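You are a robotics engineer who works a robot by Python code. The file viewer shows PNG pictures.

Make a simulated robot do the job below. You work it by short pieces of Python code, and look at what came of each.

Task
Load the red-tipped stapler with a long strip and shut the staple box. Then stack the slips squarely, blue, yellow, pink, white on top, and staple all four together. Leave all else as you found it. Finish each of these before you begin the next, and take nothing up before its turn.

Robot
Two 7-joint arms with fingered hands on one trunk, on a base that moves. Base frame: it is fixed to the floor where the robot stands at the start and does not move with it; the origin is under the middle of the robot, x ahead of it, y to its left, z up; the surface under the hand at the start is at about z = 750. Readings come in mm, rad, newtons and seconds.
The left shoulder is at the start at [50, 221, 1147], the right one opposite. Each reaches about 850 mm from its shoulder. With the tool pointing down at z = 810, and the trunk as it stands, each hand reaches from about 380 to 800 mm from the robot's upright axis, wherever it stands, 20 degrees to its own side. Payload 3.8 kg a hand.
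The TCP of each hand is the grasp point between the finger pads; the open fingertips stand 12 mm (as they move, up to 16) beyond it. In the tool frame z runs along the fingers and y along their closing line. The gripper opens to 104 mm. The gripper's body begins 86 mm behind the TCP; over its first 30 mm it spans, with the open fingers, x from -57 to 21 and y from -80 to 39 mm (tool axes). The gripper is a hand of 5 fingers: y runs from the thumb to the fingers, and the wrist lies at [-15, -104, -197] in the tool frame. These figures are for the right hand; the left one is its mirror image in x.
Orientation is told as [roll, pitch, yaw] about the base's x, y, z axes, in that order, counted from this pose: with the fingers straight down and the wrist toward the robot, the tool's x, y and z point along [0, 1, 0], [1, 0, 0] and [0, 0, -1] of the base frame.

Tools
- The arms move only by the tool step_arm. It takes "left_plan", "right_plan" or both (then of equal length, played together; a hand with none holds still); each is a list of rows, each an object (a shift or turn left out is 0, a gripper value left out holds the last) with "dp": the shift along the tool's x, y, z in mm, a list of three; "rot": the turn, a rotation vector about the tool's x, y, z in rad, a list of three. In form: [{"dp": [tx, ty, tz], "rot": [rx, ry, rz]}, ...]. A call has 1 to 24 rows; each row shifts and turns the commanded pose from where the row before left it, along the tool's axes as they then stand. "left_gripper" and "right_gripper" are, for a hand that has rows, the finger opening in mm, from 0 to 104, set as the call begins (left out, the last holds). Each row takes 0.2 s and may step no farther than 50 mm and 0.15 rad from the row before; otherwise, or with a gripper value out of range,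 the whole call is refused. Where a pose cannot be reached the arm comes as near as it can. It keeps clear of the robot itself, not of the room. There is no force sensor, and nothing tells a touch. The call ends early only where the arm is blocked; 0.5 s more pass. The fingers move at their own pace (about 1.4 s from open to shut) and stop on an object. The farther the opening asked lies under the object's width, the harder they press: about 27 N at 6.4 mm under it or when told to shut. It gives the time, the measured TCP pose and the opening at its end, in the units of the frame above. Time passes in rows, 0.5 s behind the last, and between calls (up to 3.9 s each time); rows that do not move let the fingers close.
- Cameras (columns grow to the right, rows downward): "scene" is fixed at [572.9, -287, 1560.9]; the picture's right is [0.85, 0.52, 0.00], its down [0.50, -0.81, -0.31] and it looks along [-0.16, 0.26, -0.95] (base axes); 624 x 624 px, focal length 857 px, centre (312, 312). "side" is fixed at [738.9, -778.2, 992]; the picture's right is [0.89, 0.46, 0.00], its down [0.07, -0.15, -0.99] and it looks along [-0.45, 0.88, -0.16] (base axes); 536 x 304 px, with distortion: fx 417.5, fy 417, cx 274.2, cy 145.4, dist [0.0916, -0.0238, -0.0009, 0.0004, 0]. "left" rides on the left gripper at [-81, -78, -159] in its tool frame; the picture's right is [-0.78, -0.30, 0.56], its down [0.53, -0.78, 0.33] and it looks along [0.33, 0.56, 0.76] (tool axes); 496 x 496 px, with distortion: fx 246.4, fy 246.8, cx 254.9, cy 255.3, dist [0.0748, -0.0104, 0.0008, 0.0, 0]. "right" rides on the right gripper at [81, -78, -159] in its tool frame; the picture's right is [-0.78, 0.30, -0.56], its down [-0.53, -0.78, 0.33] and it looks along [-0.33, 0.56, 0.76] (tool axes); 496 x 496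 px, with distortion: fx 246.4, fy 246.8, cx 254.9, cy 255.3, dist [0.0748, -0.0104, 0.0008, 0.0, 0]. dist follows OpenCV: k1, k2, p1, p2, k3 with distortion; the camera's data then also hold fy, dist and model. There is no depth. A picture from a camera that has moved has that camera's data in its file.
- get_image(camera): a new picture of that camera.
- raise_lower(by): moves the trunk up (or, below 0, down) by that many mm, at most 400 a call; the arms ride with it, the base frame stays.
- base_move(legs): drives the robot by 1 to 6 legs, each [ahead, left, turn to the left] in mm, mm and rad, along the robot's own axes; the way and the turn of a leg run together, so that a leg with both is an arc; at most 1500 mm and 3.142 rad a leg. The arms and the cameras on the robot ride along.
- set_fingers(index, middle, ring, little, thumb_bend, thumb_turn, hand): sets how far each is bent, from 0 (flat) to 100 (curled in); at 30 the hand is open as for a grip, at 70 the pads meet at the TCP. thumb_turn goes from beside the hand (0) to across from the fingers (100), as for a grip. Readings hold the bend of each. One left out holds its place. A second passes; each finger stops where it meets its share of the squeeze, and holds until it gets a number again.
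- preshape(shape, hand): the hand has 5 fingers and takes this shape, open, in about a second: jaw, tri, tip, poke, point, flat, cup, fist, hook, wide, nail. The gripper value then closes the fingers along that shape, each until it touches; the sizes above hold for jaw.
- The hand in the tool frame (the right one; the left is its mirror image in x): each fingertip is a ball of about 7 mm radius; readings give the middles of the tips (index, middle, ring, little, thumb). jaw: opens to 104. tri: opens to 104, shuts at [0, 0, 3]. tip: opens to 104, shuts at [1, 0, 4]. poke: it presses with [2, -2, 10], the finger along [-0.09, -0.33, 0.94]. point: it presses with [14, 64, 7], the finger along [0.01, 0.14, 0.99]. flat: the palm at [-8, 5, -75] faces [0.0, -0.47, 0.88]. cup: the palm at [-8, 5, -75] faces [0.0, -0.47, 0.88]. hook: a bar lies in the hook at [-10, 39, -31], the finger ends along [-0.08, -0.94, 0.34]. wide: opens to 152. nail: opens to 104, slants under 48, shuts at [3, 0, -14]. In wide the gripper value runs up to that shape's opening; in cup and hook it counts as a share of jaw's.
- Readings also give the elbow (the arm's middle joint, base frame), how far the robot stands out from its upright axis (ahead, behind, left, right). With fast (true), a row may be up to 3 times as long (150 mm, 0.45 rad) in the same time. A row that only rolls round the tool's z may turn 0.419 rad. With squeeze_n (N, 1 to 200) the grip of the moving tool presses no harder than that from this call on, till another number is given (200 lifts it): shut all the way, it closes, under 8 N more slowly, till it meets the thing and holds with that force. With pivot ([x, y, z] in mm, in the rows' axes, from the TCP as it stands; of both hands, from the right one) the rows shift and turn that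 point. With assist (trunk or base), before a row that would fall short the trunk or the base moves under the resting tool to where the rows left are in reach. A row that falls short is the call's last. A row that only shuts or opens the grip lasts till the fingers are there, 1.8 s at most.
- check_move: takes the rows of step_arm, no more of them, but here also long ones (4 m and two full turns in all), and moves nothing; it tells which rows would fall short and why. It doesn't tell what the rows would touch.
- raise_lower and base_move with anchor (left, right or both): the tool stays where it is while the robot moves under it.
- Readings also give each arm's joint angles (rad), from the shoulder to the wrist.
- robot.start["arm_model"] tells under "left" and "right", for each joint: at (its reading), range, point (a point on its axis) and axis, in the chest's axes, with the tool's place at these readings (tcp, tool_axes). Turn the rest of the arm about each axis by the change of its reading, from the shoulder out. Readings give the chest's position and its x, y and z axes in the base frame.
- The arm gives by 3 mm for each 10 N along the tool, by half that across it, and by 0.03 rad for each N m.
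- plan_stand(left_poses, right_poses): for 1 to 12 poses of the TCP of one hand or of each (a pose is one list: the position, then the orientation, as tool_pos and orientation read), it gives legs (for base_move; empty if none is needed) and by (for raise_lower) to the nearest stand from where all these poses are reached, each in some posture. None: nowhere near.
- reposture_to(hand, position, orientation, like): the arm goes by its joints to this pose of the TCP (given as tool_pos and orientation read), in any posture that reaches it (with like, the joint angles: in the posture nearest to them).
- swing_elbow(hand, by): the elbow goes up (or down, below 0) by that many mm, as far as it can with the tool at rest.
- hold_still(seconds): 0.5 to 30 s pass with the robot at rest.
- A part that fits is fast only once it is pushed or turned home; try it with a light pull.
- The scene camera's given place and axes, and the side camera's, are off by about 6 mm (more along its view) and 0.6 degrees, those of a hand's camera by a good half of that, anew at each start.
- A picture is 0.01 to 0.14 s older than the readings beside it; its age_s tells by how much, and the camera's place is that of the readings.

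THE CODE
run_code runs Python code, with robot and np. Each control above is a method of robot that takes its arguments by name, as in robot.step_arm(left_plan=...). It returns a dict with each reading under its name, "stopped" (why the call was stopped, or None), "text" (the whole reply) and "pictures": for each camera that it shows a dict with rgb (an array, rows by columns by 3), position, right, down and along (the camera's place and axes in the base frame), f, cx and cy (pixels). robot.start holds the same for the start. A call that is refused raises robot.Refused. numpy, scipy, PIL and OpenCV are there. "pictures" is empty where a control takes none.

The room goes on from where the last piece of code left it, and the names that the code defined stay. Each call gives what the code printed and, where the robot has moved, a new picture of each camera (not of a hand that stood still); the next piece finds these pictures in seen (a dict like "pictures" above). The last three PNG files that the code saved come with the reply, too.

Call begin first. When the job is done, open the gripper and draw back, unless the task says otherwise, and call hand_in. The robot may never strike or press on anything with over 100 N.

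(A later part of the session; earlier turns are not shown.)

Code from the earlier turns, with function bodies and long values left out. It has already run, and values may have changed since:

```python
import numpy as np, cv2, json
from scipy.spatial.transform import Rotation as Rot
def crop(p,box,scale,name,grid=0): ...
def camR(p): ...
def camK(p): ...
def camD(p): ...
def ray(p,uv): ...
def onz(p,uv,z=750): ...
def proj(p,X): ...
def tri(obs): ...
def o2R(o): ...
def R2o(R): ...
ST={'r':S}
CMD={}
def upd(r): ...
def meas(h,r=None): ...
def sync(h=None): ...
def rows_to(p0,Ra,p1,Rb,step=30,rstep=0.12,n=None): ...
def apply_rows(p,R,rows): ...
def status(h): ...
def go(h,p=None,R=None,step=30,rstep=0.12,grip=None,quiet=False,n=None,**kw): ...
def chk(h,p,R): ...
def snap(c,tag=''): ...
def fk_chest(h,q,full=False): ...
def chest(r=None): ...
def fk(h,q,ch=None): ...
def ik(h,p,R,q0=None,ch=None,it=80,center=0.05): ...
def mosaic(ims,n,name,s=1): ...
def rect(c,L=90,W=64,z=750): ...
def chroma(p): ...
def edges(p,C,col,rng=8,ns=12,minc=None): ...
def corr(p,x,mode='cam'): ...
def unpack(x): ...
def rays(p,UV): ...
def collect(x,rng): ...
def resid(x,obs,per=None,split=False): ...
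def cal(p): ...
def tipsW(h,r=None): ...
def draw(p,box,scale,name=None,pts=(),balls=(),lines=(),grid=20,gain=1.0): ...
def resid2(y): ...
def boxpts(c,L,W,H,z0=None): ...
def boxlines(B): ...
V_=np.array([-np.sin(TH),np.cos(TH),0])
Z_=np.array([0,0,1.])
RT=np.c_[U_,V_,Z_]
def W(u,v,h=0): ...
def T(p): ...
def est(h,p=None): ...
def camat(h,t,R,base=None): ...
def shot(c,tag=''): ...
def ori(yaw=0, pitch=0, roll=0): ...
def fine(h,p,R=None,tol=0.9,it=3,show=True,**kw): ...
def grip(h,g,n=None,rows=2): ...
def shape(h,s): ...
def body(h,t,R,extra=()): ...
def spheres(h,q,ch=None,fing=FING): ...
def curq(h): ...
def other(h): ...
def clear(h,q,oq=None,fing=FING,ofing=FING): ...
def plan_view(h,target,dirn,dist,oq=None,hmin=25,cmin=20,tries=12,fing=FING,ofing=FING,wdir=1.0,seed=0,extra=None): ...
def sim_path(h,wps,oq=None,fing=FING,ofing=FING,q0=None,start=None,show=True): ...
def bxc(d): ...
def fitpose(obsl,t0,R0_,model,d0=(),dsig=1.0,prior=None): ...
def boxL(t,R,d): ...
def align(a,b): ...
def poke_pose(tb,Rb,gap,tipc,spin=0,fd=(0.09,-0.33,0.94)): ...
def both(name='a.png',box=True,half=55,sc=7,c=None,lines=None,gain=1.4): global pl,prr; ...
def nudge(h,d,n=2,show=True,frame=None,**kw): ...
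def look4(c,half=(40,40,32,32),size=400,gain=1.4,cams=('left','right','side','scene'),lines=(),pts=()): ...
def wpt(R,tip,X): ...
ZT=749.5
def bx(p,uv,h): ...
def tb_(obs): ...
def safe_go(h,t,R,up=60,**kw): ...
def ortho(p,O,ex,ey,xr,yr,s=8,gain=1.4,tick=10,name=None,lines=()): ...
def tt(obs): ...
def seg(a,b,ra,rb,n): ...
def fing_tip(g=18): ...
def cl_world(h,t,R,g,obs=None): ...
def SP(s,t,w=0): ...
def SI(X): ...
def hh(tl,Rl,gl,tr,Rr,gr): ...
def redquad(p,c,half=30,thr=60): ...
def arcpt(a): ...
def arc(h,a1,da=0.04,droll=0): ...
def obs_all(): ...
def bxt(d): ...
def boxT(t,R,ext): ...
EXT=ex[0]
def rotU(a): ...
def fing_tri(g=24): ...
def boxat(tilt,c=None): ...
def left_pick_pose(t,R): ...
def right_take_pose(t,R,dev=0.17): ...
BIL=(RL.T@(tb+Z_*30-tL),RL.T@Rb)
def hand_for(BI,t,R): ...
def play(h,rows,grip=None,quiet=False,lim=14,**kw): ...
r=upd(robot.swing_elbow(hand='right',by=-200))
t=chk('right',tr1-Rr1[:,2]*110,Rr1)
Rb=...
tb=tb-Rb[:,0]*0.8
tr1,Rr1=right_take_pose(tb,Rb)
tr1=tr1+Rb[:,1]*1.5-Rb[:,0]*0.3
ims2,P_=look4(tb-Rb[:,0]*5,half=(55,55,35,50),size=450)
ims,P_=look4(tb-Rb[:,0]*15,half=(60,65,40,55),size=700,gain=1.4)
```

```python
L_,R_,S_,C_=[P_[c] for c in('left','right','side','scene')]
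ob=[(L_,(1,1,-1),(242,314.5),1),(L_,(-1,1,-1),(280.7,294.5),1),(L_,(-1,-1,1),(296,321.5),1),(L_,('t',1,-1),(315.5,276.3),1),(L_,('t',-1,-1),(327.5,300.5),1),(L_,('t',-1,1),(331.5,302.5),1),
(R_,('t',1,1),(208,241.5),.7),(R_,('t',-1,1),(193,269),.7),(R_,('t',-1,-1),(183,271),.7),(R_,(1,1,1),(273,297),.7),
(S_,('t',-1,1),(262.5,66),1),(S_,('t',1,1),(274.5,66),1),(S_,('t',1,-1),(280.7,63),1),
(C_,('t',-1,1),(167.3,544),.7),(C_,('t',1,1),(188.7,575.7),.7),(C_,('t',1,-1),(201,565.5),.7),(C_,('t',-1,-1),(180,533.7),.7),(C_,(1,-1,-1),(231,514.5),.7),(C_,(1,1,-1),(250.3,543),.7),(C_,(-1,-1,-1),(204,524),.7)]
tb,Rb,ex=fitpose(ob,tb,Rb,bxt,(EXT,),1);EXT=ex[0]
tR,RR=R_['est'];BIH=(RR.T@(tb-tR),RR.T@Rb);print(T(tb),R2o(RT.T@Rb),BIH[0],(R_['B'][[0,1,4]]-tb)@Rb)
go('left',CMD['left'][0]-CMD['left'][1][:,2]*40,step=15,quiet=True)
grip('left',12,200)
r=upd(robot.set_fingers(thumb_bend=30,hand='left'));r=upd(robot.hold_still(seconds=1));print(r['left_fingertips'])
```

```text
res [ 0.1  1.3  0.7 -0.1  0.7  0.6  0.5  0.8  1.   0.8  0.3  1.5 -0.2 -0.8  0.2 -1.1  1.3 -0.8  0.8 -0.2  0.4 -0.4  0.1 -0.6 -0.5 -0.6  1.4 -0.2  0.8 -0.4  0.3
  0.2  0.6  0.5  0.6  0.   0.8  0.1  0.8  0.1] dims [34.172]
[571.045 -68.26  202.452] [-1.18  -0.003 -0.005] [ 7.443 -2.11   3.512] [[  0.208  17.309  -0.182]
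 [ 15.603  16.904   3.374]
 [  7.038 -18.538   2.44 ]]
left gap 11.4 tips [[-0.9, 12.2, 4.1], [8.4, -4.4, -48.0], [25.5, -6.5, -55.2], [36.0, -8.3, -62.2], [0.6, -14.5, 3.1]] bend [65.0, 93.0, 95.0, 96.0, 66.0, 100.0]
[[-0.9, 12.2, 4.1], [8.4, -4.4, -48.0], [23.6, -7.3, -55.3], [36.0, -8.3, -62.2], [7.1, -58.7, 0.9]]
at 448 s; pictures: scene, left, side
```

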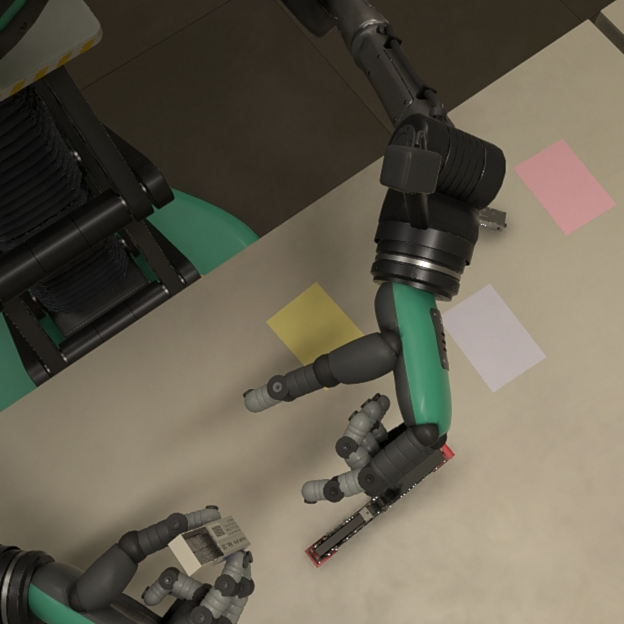

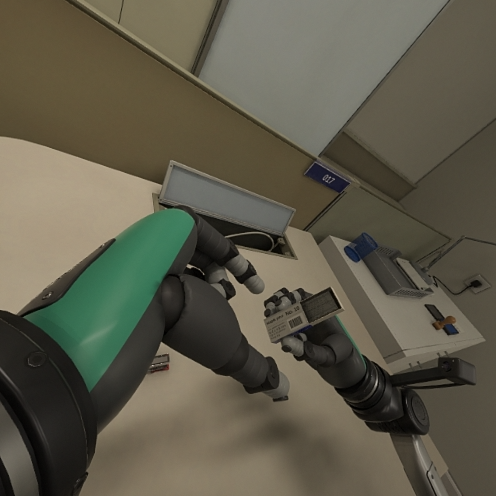

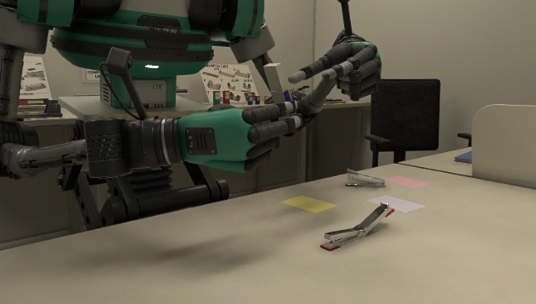

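```python
def boxnow():
    tR,RR=est('right');return tR+RR@BIH[0],RR@BIH[1]
def tiltof(R): return -np.degrees(R2o(RT.T@R)[0])
t1,R1=boxat(np.radians(80),W(570,-70,190));tr,Rr=hand_for(BIH,t1,R1)
go('left',CMD['left'][0]+V_*20+Z_*20,quiet=True)
fine('right',tr,Rr,step=5,rstep=0.03,it=1,tol=1.5)
tb,Rb=boxnow();print(T(tb),tiltof(Rb))
tipc=np.array(ST['r']['left_fingertips'][0])
BLK=np.array([-46,7.5,-12.0])
Rl=boxat(np.radians(88))[1]@Rot.from_rotvec([0.25,0,0]).as_matrix()
tl=wpt(Rl,tipc,tb+Rb@BLK)
q,res=sim_path('left',[(tl-Rb[:,2]*50,Rl),(tl,Rl)])
go('left',tl-Rb[:,2]*50,Rl,quiet=True);fine('left',tl-Rb[:,2]*10,step=10,it=2,tol=1.2)
tb,Rb=boxnow()
ims,P_=look4(tb-Rb[:,0]*35,half=(45,55,35,45),size=650,gain=1.5,lines=boxT(tb,Rb,EXT));mosaic(ims,2,'a.png');print((P_['left']['B'][0]-tb)@Rb)
```

```text
right at [571.581 -73.699 183.393] err [-0.488  0.331  0.58 ] 0.002 k 0 gap 18.1 q [ 0.17  0.36 -0.23  1.9   1.49 -0.66  0.48]
[570.261 -69.874 190.11 ] 80.0158854599424
  leg: ikerr 0.0 0.000 margin 0.50 clear 63 h 78 [ 0.36  0.38 -0.17  1.82  1.69 -0.98  0.48]
  leg: ikerr 0.0 0.000 margin 0.70 clear 28 h 75 [ 0.39  0.33 -0.29  1.81  1.61 -0.89  0.5 ]
left at [565.823 -48.091 239.025] err [-1.08   1.081  0.443] 0.006 k 2 gap 57.1 q [ 0.36  0.29 -0.22  1.82  1.57 -0.96  0.51]
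[-46.975   5.339 -23.488]
at 455 s; pictures: scene, right, left, side, a.png
```

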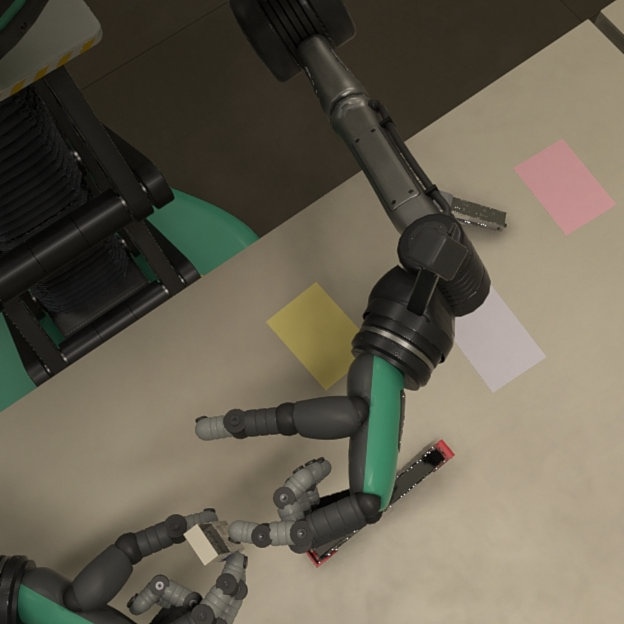

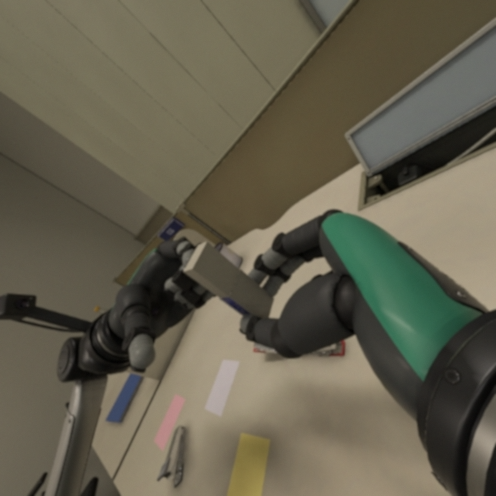

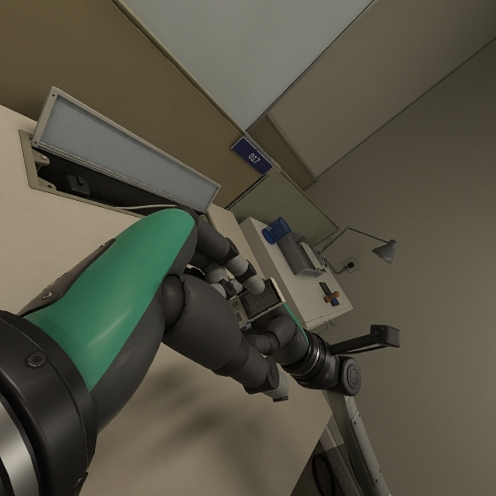

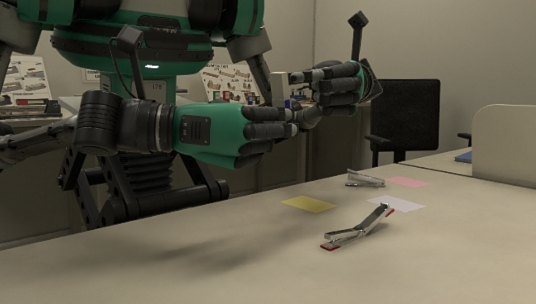

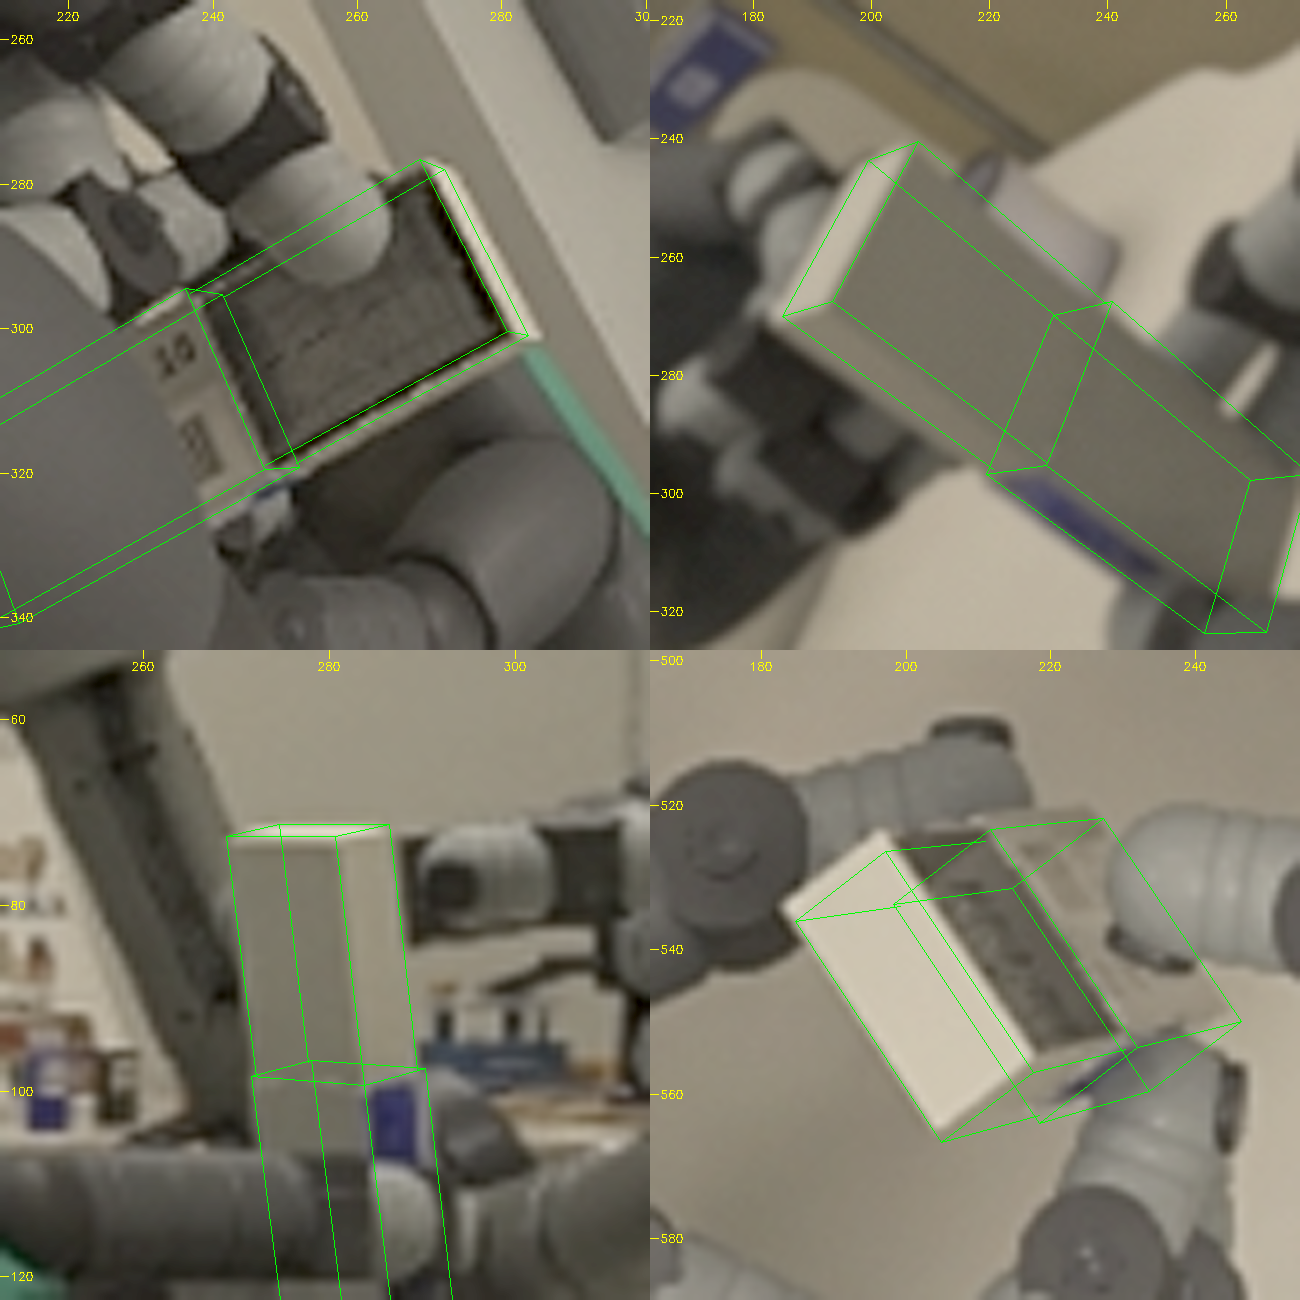

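```python
def topview(name=None,xs=(-56.2,-46)):
    sc=shot('scene');ims=[]
    for x_ in xs:
        ims.append(ortho(sc,tb+Rb[:,0]*x_,-Rb[:,2],Rb[:,1],(-12,40),(-22,25),s=12,gain=1.5,tick=5,lines=[[(-5.3,-11.6),(4.7,-11.6),(4.7,11.6),(-5.3,11.6),(-5.3,-11.6)]]))
    if name: mosaic(ims,len(xs),name)
    return ims
nudge('left',Rb@np.array([1,1.5,7]),n=4,frame=Rb)
ims=topview();i_,P_=look4(tb-Rb[:,0]*38,half=(35,),size=564,gain=1.7,cams=('left',));mosaic(ims+i_,3,'a.png');print((P_['left']['B'][0]-tb)@Rb)
```

```text
cmd [1.  1.5 7. ] est [1.5 2.  6.5] fk [0.6 2.2 6.9] q [ 0.37   0.278 -0.229  1.81   1.566 -0.948  0.506] chest [55.7, -74.8, 1154.8]
[-45.51    7.326 -16.95 ]
at 456 s; pictures: scene, left, side, a.png
```

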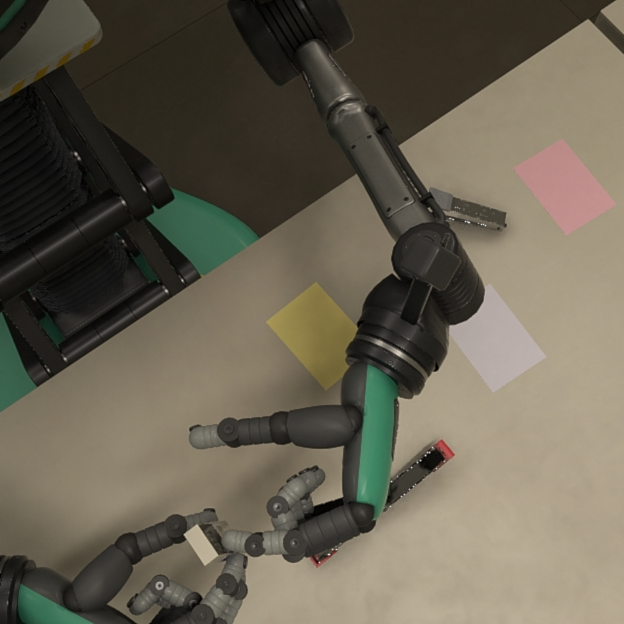

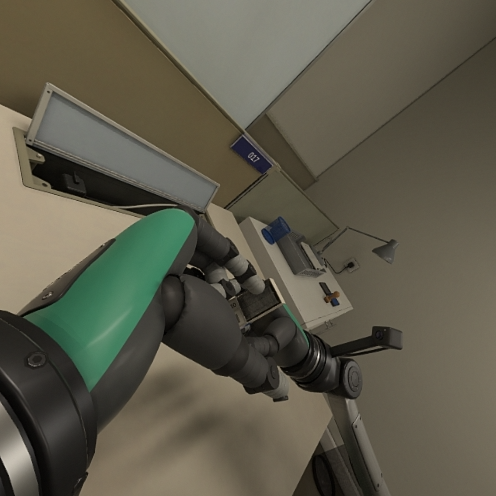

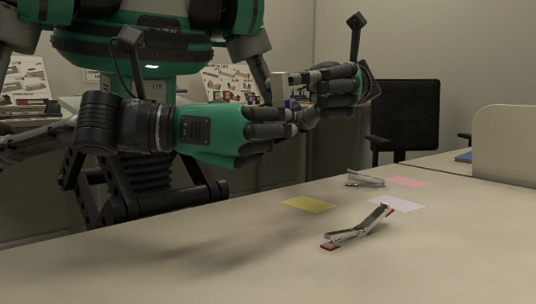

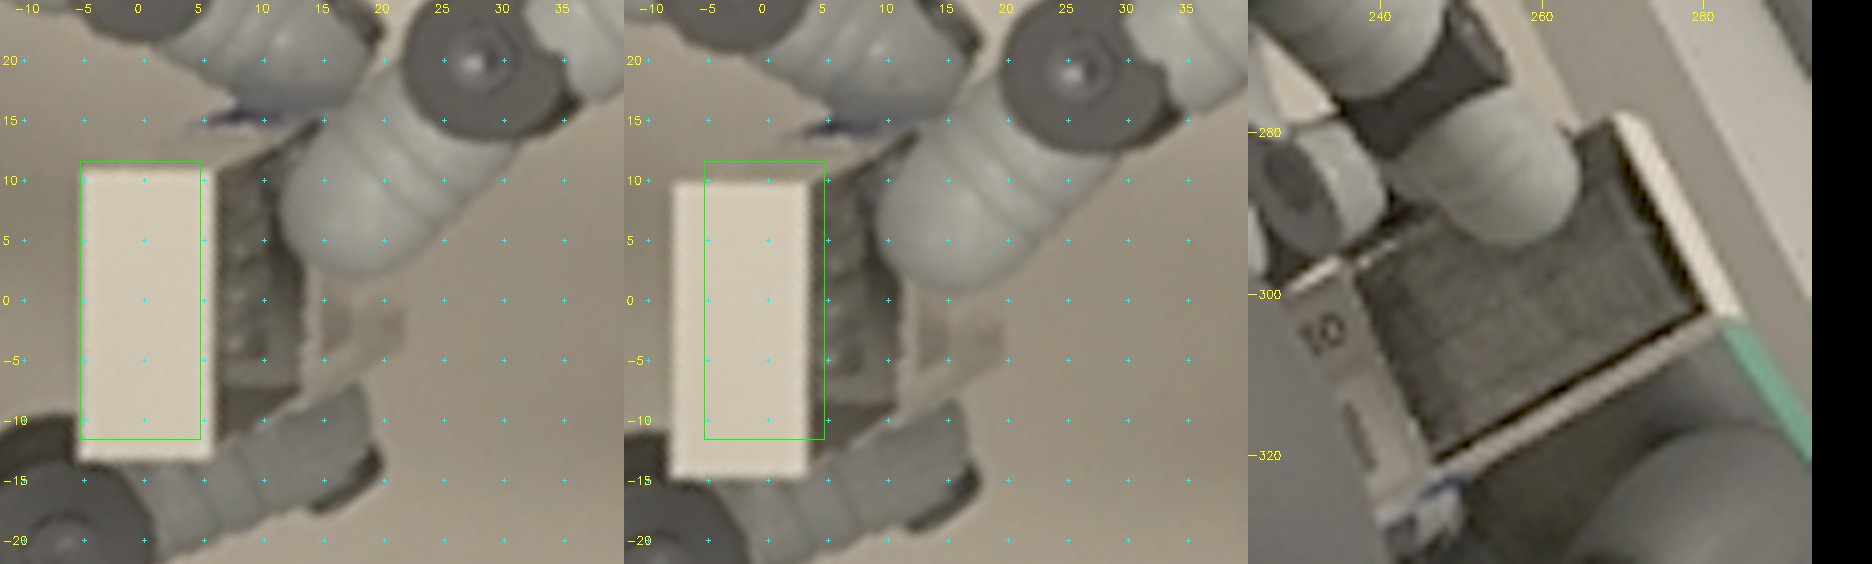

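```python
nudge('left',Rb@np.array([0,-0.3,2.7]),n=3,frame=Rb)
def tipbox(dd,piv_b=(-46,0,-6),n=None):
    global tb,Rb
    piv=tb+Rb@np.array(piv_b,float);p,R=CMD['right'];n=n or max(2,int(abs(dd)/1.0));rows=[];G=rotU(-np.radians(dd)/n)
    for k in range(n):
        p2,R2=piv+G@(p-piv),G@R;rows+=rows_to(p,R,p2,R2,n=1);p,R=p2,R2
    play('right',rows,quiet=True);tb,Rb=boxnow();print('tilt',round(tiltof(Rb),1),'finger',((shot('left')['B'][0]-tb)@Rb).round(1))
out=[]
for dd in(0,8,5):
    if dd: tipbox(dd)
    ims=topview(xs=(-50,));i_,P_=look4(tb-Rb[:,0]*38,half=(35,30),size=564,gain=1.7,cams=('left','side'));out+=ims+i_
mosaic(out,3,'a.png',0.85)
```

```text
cmd [-0.  -0.3  2.7] est [-1.5 -1.4  3.2] fk [-1.3 -1.1  2.4] q [ 0.37   0.276 -0.234  1.815  1.559 -0.944  0.511] chest [55.6, -74.8, 1154.8]
tilt 88.2 finger [-46.7   7.7 -14.3]
tilt 93.1 finger [-46.5   7.3 -12.9]
at 461 s; pictures: scene, right, side, a.png
```

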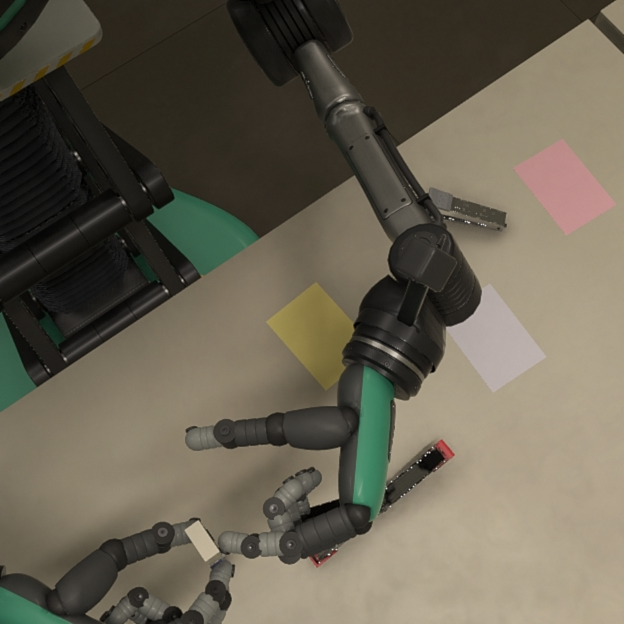

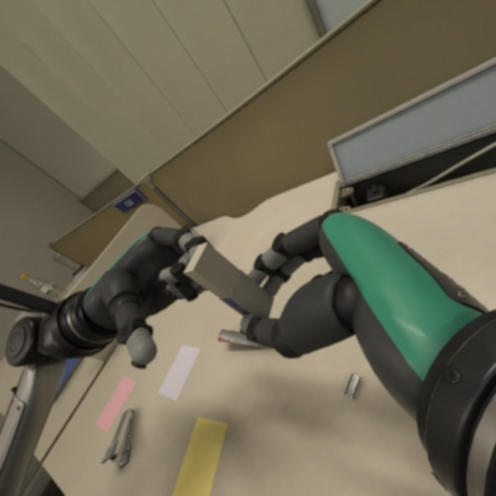

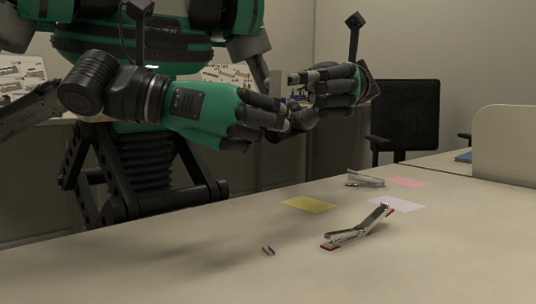

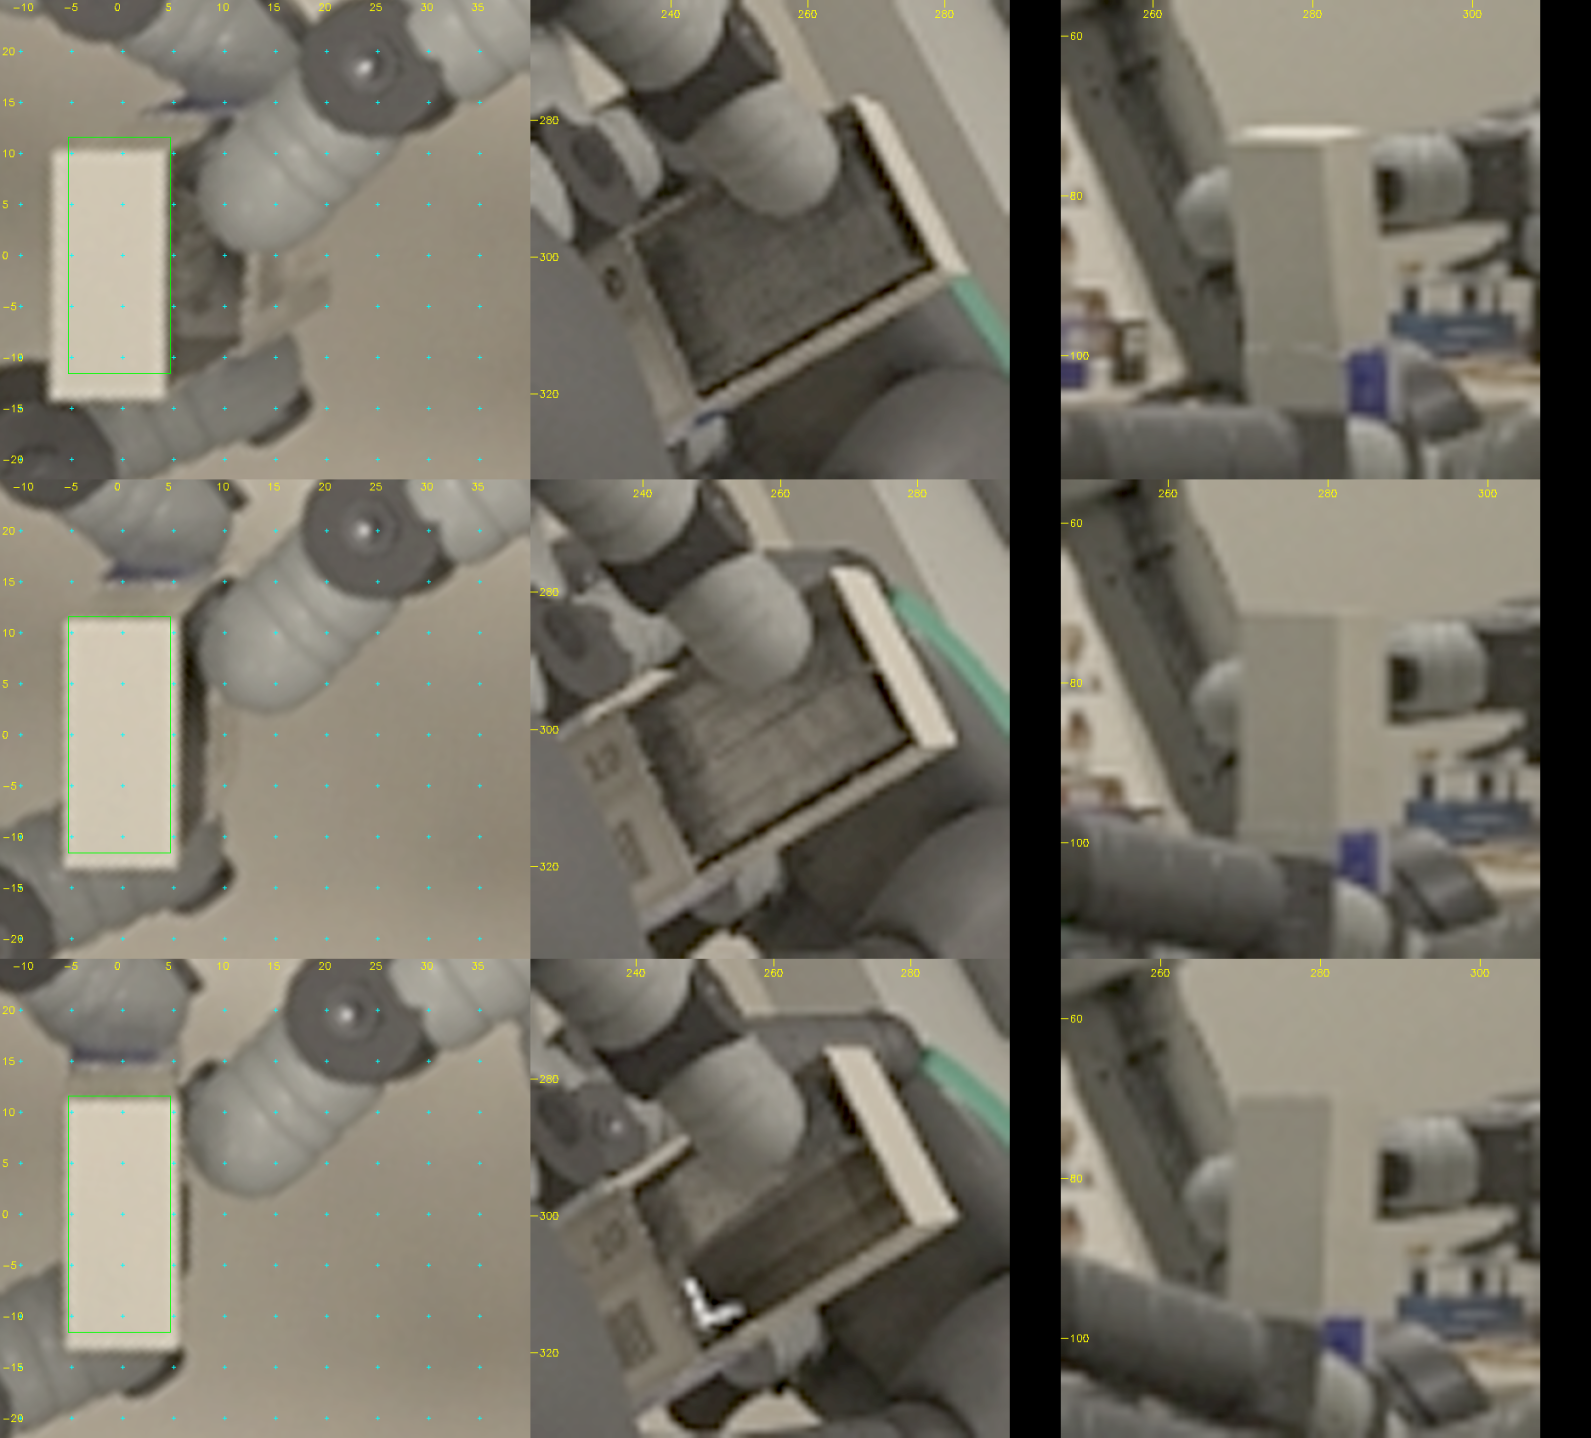

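```python
tipbox(-18)
nudge('left',-Rb[:,2]*25,n=4,frame=Rb)
tipbox(-25,piv_b=(-20,0,0),n=14) if False else None
go('left',CMD['left'][0]-Rb[:,2]*25+Rb[:,0]*20,quiet=True)
ims,P_=look4(tb-Rb[:,0]*30,half=(40,40),size=750,gain=1.7,cams=('left','scene'))
R_,S_=shot('right'),shot('side')
X,e=tri([(R_,(353,386)),(S_,(268,250))]);print(T(X),e)
for p in(R_,S_):
    uv=proj(p,X);ims.append(draw(p,(uv[0]-25,uv[1]-25,uv[0]+25,uv[1]+25),15,gain=1.3))
mosaic(ims,2,'a.png')
```

```text
tilt 75.4 finger [-46.2   8.6 -11.8]
cmd [  0.  -0. -25.] est [  0.6   0.7 -24.5] fk [  0.5  -0.1 -24.2] q [ 0.363  0.311 -0.185  1.826  1.602 -0.979  0.508] chest [55.7, -74.7, 1154.8]
[552.333 -53.2     8.139] [27.1, 27.1]
at 469 s; pictures: scene, right, left, side, a.png
```

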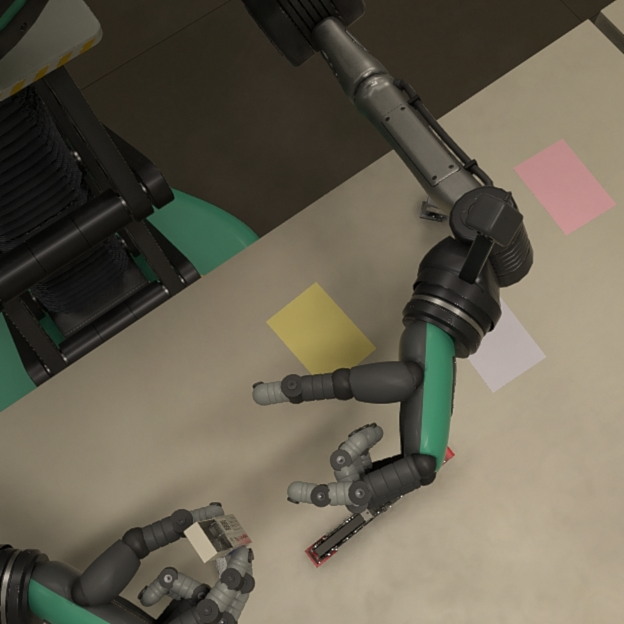

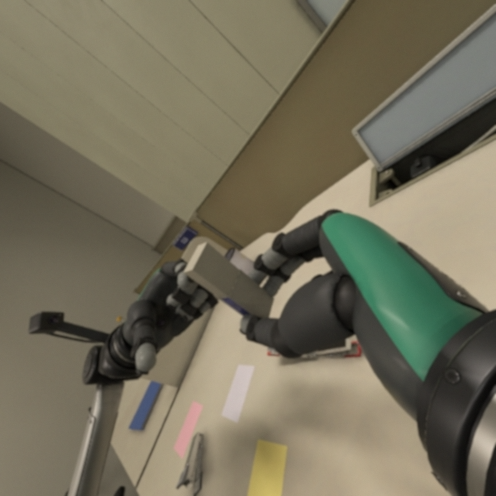

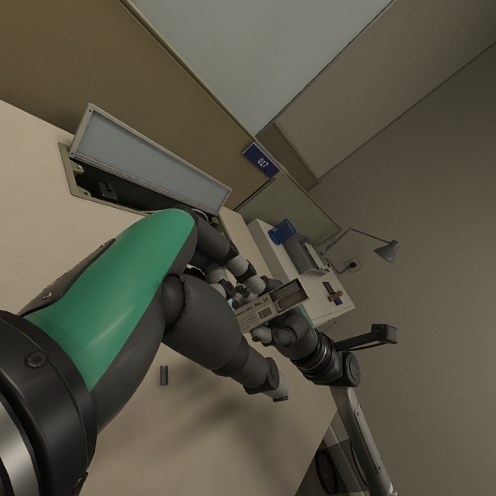

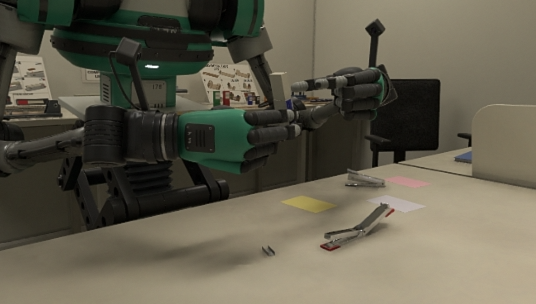

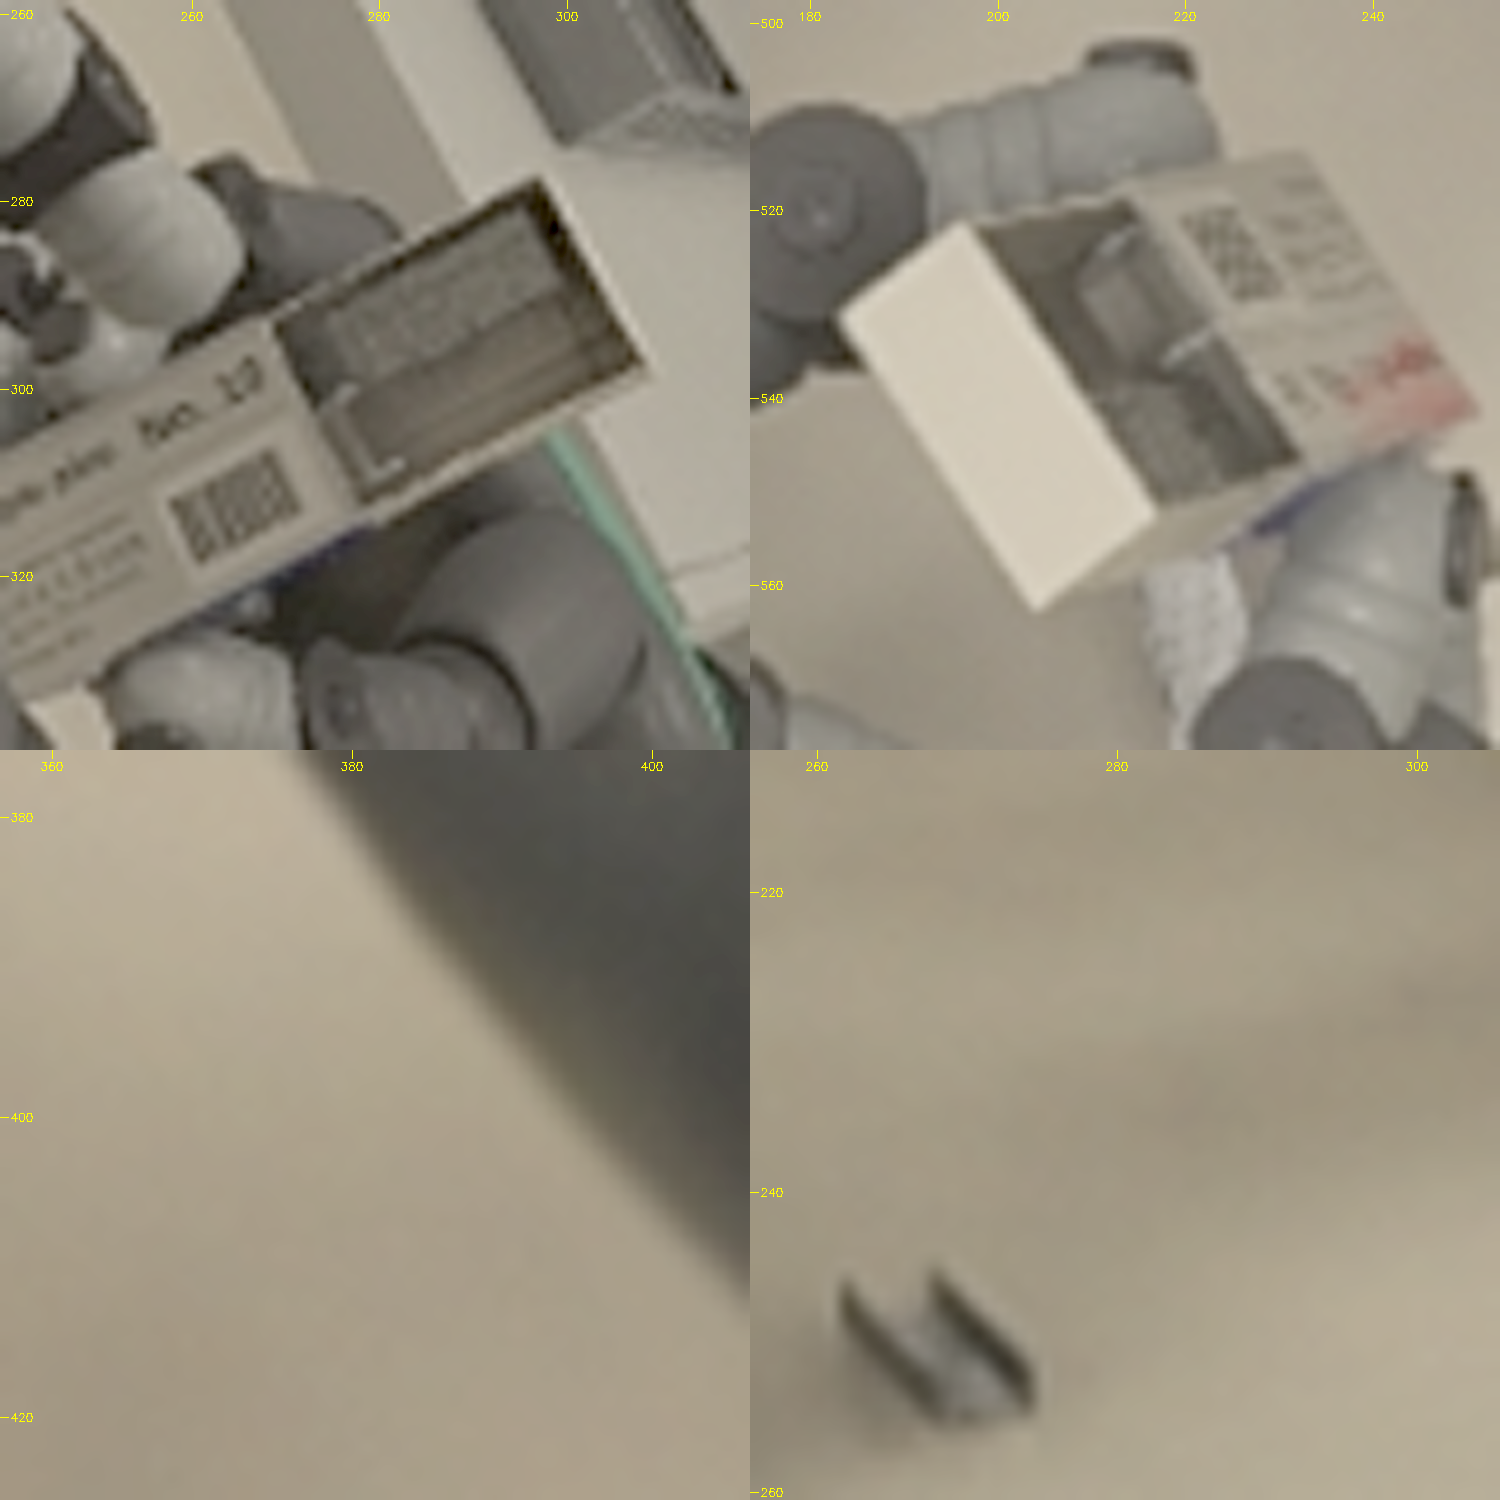

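```python
import inspect
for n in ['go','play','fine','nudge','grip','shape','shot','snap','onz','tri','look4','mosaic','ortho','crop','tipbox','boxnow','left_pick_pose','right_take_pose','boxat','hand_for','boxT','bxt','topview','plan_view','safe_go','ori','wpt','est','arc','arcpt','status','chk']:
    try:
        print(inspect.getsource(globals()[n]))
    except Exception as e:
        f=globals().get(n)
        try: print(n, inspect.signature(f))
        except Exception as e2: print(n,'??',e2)
status()
```

```text
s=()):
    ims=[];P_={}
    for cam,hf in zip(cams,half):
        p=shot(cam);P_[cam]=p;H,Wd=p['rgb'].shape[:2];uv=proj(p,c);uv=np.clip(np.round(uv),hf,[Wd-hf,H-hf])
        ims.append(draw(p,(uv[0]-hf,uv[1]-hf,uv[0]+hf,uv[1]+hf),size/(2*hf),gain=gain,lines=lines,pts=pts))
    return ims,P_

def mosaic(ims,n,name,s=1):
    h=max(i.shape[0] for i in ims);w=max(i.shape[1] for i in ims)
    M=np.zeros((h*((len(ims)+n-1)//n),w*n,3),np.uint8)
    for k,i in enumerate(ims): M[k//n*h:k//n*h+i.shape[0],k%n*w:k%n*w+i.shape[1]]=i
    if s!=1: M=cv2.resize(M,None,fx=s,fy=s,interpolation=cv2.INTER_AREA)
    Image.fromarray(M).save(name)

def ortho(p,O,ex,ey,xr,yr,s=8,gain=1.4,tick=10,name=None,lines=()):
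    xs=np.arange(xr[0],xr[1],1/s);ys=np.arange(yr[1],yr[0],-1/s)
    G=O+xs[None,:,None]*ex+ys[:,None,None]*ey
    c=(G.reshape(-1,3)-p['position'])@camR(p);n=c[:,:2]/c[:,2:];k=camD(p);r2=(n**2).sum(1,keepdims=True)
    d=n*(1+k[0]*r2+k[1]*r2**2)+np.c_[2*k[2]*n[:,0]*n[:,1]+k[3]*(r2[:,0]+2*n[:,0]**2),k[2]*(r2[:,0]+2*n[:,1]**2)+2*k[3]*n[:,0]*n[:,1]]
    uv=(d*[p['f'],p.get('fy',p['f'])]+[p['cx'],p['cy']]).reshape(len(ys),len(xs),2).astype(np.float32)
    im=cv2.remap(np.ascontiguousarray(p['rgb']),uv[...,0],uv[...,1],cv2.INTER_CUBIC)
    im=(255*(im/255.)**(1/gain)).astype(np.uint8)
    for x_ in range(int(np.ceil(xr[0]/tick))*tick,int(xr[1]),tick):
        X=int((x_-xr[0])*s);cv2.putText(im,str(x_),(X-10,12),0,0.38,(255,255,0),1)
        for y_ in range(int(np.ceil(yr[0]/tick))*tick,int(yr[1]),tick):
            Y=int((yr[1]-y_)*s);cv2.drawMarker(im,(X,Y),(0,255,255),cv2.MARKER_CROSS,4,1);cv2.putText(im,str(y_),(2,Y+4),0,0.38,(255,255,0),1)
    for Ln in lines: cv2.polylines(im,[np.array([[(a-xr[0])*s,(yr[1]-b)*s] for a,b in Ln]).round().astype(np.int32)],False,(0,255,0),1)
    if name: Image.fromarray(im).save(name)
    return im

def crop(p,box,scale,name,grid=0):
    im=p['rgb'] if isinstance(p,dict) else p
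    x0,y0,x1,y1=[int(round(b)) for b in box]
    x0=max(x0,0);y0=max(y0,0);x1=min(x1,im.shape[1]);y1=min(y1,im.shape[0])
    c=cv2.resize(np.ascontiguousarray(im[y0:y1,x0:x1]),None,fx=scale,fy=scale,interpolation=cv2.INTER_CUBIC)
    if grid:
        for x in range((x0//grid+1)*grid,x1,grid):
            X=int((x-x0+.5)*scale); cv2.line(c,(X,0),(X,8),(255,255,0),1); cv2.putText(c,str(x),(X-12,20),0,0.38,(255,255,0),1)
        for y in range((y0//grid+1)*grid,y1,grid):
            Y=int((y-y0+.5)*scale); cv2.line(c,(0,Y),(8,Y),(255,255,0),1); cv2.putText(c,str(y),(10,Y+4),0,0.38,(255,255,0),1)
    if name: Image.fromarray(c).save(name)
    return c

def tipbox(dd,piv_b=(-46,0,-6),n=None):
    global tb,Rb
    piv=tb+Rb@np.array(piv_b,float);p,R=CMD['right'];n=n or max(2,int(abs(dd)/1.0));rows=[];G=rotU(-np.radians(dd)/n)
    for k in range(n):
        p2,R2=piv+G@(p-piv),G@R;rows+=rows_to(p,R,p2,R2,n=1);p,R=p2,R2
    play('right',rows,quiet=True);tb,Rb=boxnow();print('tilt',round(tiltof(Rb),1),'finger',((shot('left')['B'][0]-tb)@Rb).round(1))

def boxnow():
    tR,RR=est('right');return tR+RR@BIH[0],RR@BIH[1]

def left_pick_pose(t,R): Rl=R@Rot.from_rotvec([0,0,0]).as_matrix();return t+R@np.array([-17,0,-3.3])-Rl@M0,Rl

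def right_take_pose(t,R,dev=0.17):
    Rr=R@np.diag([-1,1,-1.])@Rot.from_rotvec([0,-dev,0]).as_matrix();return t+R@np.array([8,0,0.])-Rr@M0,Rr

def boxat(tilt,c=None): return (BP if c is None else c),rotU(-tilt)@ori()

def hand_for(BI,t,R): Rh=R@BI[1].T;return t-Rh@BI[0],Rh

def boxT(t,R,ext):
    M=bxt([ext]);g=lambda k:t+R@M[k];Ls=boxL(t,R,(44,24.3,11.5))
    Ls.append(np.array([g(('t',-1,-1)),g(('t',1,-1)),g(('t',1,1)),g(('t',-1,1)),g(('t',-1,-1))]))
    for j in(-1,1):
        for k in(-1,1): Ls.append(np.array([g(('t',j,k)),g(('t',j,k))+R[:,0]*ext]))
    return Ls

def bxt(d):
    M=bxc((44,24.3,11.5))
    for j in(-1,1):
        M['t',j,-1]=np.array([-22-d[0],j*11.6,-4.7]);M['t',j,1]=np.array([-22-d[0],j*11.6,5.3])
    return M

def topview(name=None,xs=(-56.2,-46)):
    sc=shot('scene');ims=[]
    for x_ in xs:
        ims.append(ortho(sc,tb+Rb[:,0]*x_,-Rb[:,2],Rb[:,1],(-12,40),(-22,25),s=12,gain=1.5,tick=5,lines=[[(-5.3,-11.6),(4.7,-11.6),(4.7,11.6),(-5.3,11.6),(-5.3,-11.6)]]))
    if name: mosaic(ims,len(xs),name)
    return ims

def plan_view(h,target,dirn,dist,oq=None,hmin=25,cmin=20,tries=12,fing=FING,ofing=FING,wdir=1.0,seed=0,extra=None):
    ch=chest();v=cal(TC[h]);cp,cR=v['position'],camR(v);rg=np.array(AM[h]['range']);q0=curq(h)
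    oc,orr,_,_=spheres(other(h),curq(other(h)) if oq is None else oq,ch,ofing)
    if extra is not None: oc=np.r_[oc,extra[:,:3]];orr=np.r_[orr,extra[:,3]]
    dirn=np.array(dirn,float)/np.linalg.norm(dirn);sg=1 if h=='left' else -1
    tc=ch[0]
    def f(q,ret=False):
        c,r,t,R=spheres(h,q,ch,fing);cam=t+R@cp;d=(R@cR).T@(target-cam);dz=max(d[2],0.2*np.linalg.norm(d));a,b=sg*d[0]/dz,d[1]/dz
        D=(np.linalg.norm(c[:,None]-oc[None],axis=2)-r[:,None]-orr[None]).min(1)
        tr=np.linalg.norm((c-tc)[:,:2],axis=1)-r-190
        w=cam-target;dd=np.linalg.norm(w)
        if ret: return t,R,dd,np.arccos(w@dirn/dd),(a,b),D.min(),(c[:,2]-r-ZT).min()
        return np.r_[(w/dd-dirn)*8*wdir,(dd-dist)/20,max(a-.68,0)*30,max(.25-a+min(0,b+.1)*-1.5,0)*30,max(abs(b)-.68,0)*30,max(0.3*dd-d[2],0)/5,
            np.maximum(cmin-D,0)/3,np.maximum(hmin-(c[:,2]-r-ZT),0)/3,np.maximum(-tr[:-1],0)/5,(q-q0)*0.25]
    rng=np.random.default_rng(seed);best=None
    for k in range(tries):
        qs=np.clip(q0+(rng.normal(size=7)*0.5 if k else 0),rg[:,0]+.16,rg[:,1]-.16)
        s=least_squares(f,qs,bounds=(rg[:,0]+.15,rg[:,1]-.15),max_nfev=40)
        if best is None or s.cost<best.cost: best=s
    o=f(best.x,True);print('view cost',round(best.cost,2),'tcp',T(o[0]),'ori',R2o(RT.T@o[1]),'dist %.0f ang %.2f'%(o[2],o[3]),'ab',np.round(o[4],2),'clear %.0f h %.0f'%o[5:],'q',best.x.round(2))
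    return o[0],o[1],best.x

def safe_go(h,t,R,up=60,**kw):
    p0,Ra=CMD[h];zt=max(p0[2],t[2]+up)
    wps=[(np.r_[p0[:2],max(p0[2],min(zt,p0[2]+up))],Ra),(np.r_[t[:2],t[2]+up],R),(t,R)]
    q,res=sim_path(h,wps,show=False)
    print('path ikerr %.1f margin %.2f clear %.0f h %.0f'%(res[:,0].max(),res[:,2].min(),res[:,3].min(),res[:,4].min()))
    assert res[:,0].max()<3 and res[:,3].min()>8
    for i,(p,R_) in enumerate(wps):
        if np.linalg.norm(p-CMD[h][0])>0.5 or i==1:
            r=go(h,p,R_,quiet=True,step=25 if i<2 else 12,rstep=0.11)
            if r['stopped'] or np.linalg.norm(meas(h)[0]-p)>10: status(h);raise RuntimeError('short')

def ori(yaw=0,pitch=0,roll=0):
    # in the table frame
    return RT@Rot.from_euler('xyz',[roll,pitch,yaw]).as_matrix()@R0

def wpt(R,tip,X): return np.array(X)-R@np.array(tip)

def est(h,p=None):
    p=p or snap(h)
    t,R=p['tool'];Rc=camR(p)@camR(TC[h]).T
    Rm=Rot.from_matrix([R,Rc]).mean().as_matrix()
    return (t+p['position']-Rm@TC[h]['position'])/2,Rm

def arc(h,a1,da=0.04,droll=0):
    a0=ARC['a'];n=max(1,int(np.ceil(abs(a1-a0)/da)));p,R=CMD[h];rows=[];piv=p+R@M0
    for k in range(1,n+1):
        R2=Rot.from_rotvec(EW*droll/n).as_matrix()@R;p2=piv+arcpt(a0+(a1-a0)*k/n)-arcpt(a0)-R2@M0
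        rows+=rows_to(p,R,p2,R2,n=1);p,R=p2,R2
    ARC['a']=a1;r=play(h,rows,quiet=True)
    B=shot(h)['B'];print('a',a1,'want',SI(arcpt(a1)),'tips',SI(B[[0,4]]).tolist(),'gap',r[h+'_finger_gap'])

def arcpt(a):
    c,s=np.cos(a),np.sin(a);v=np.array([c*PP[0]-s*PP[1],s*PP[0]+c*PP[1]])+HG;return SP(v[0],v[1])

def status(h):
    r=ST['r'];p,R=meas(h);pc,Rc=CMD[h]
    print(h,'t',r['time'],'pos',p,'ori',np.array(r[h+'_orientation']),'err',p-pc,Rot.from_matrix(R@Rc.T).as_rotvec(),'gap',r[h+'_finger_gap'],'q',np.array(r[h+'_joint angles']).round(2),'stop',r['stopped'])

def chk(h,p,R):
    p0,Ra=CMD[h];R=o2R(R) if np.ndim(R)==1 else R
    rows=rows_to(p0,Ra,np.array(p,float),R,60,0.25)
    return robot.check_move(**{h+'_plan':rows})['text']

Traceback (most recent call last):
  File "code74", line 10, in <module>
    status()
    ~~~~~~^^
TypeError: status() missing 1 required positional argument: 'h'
at 469 s; pictures: none, as the robot has not moved
```

```python
status('left');status('right')
P0={c:shot(c) for c in ['scene','side','left','right']}
for c,uv in [('side',(268,250)),('left',(164,375)),('scene',(221,563))]:
    print(c,T(onz(P0[c],uv,ZT+2.5)))
mosaic([P0[c]['rgb'] for c in P0],2,'all.png')
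```

```text
left t 468.5 pos [ 522.2 -219.3  980.5] ori [-1.535  0.013 -0.638] err [-0.725  3.319  1.8  ] [0.004 0.002 0.005] gap 56.7 q [ 0.33  0.34 -0.12  1.79  1.68 -1.03  0.43] stop None
right t 468.5 pos [ 501.9 -282.5  931.4] ori [ 1.581  0.004 -0.394] err [-0.055  0.424 -0.757] [-0.006 -0.    -0.003] gap 18.0 q [ 0.15  0.31 -0.22  1.86  1.59 -0.65  0.37] stop None
side [567.118 -90.236   2.5  ]
left [566.338 -93.118   2.5  ]
scene [565.244 -91.105   2.5  ]
at 470 s; pictures: all.png
```

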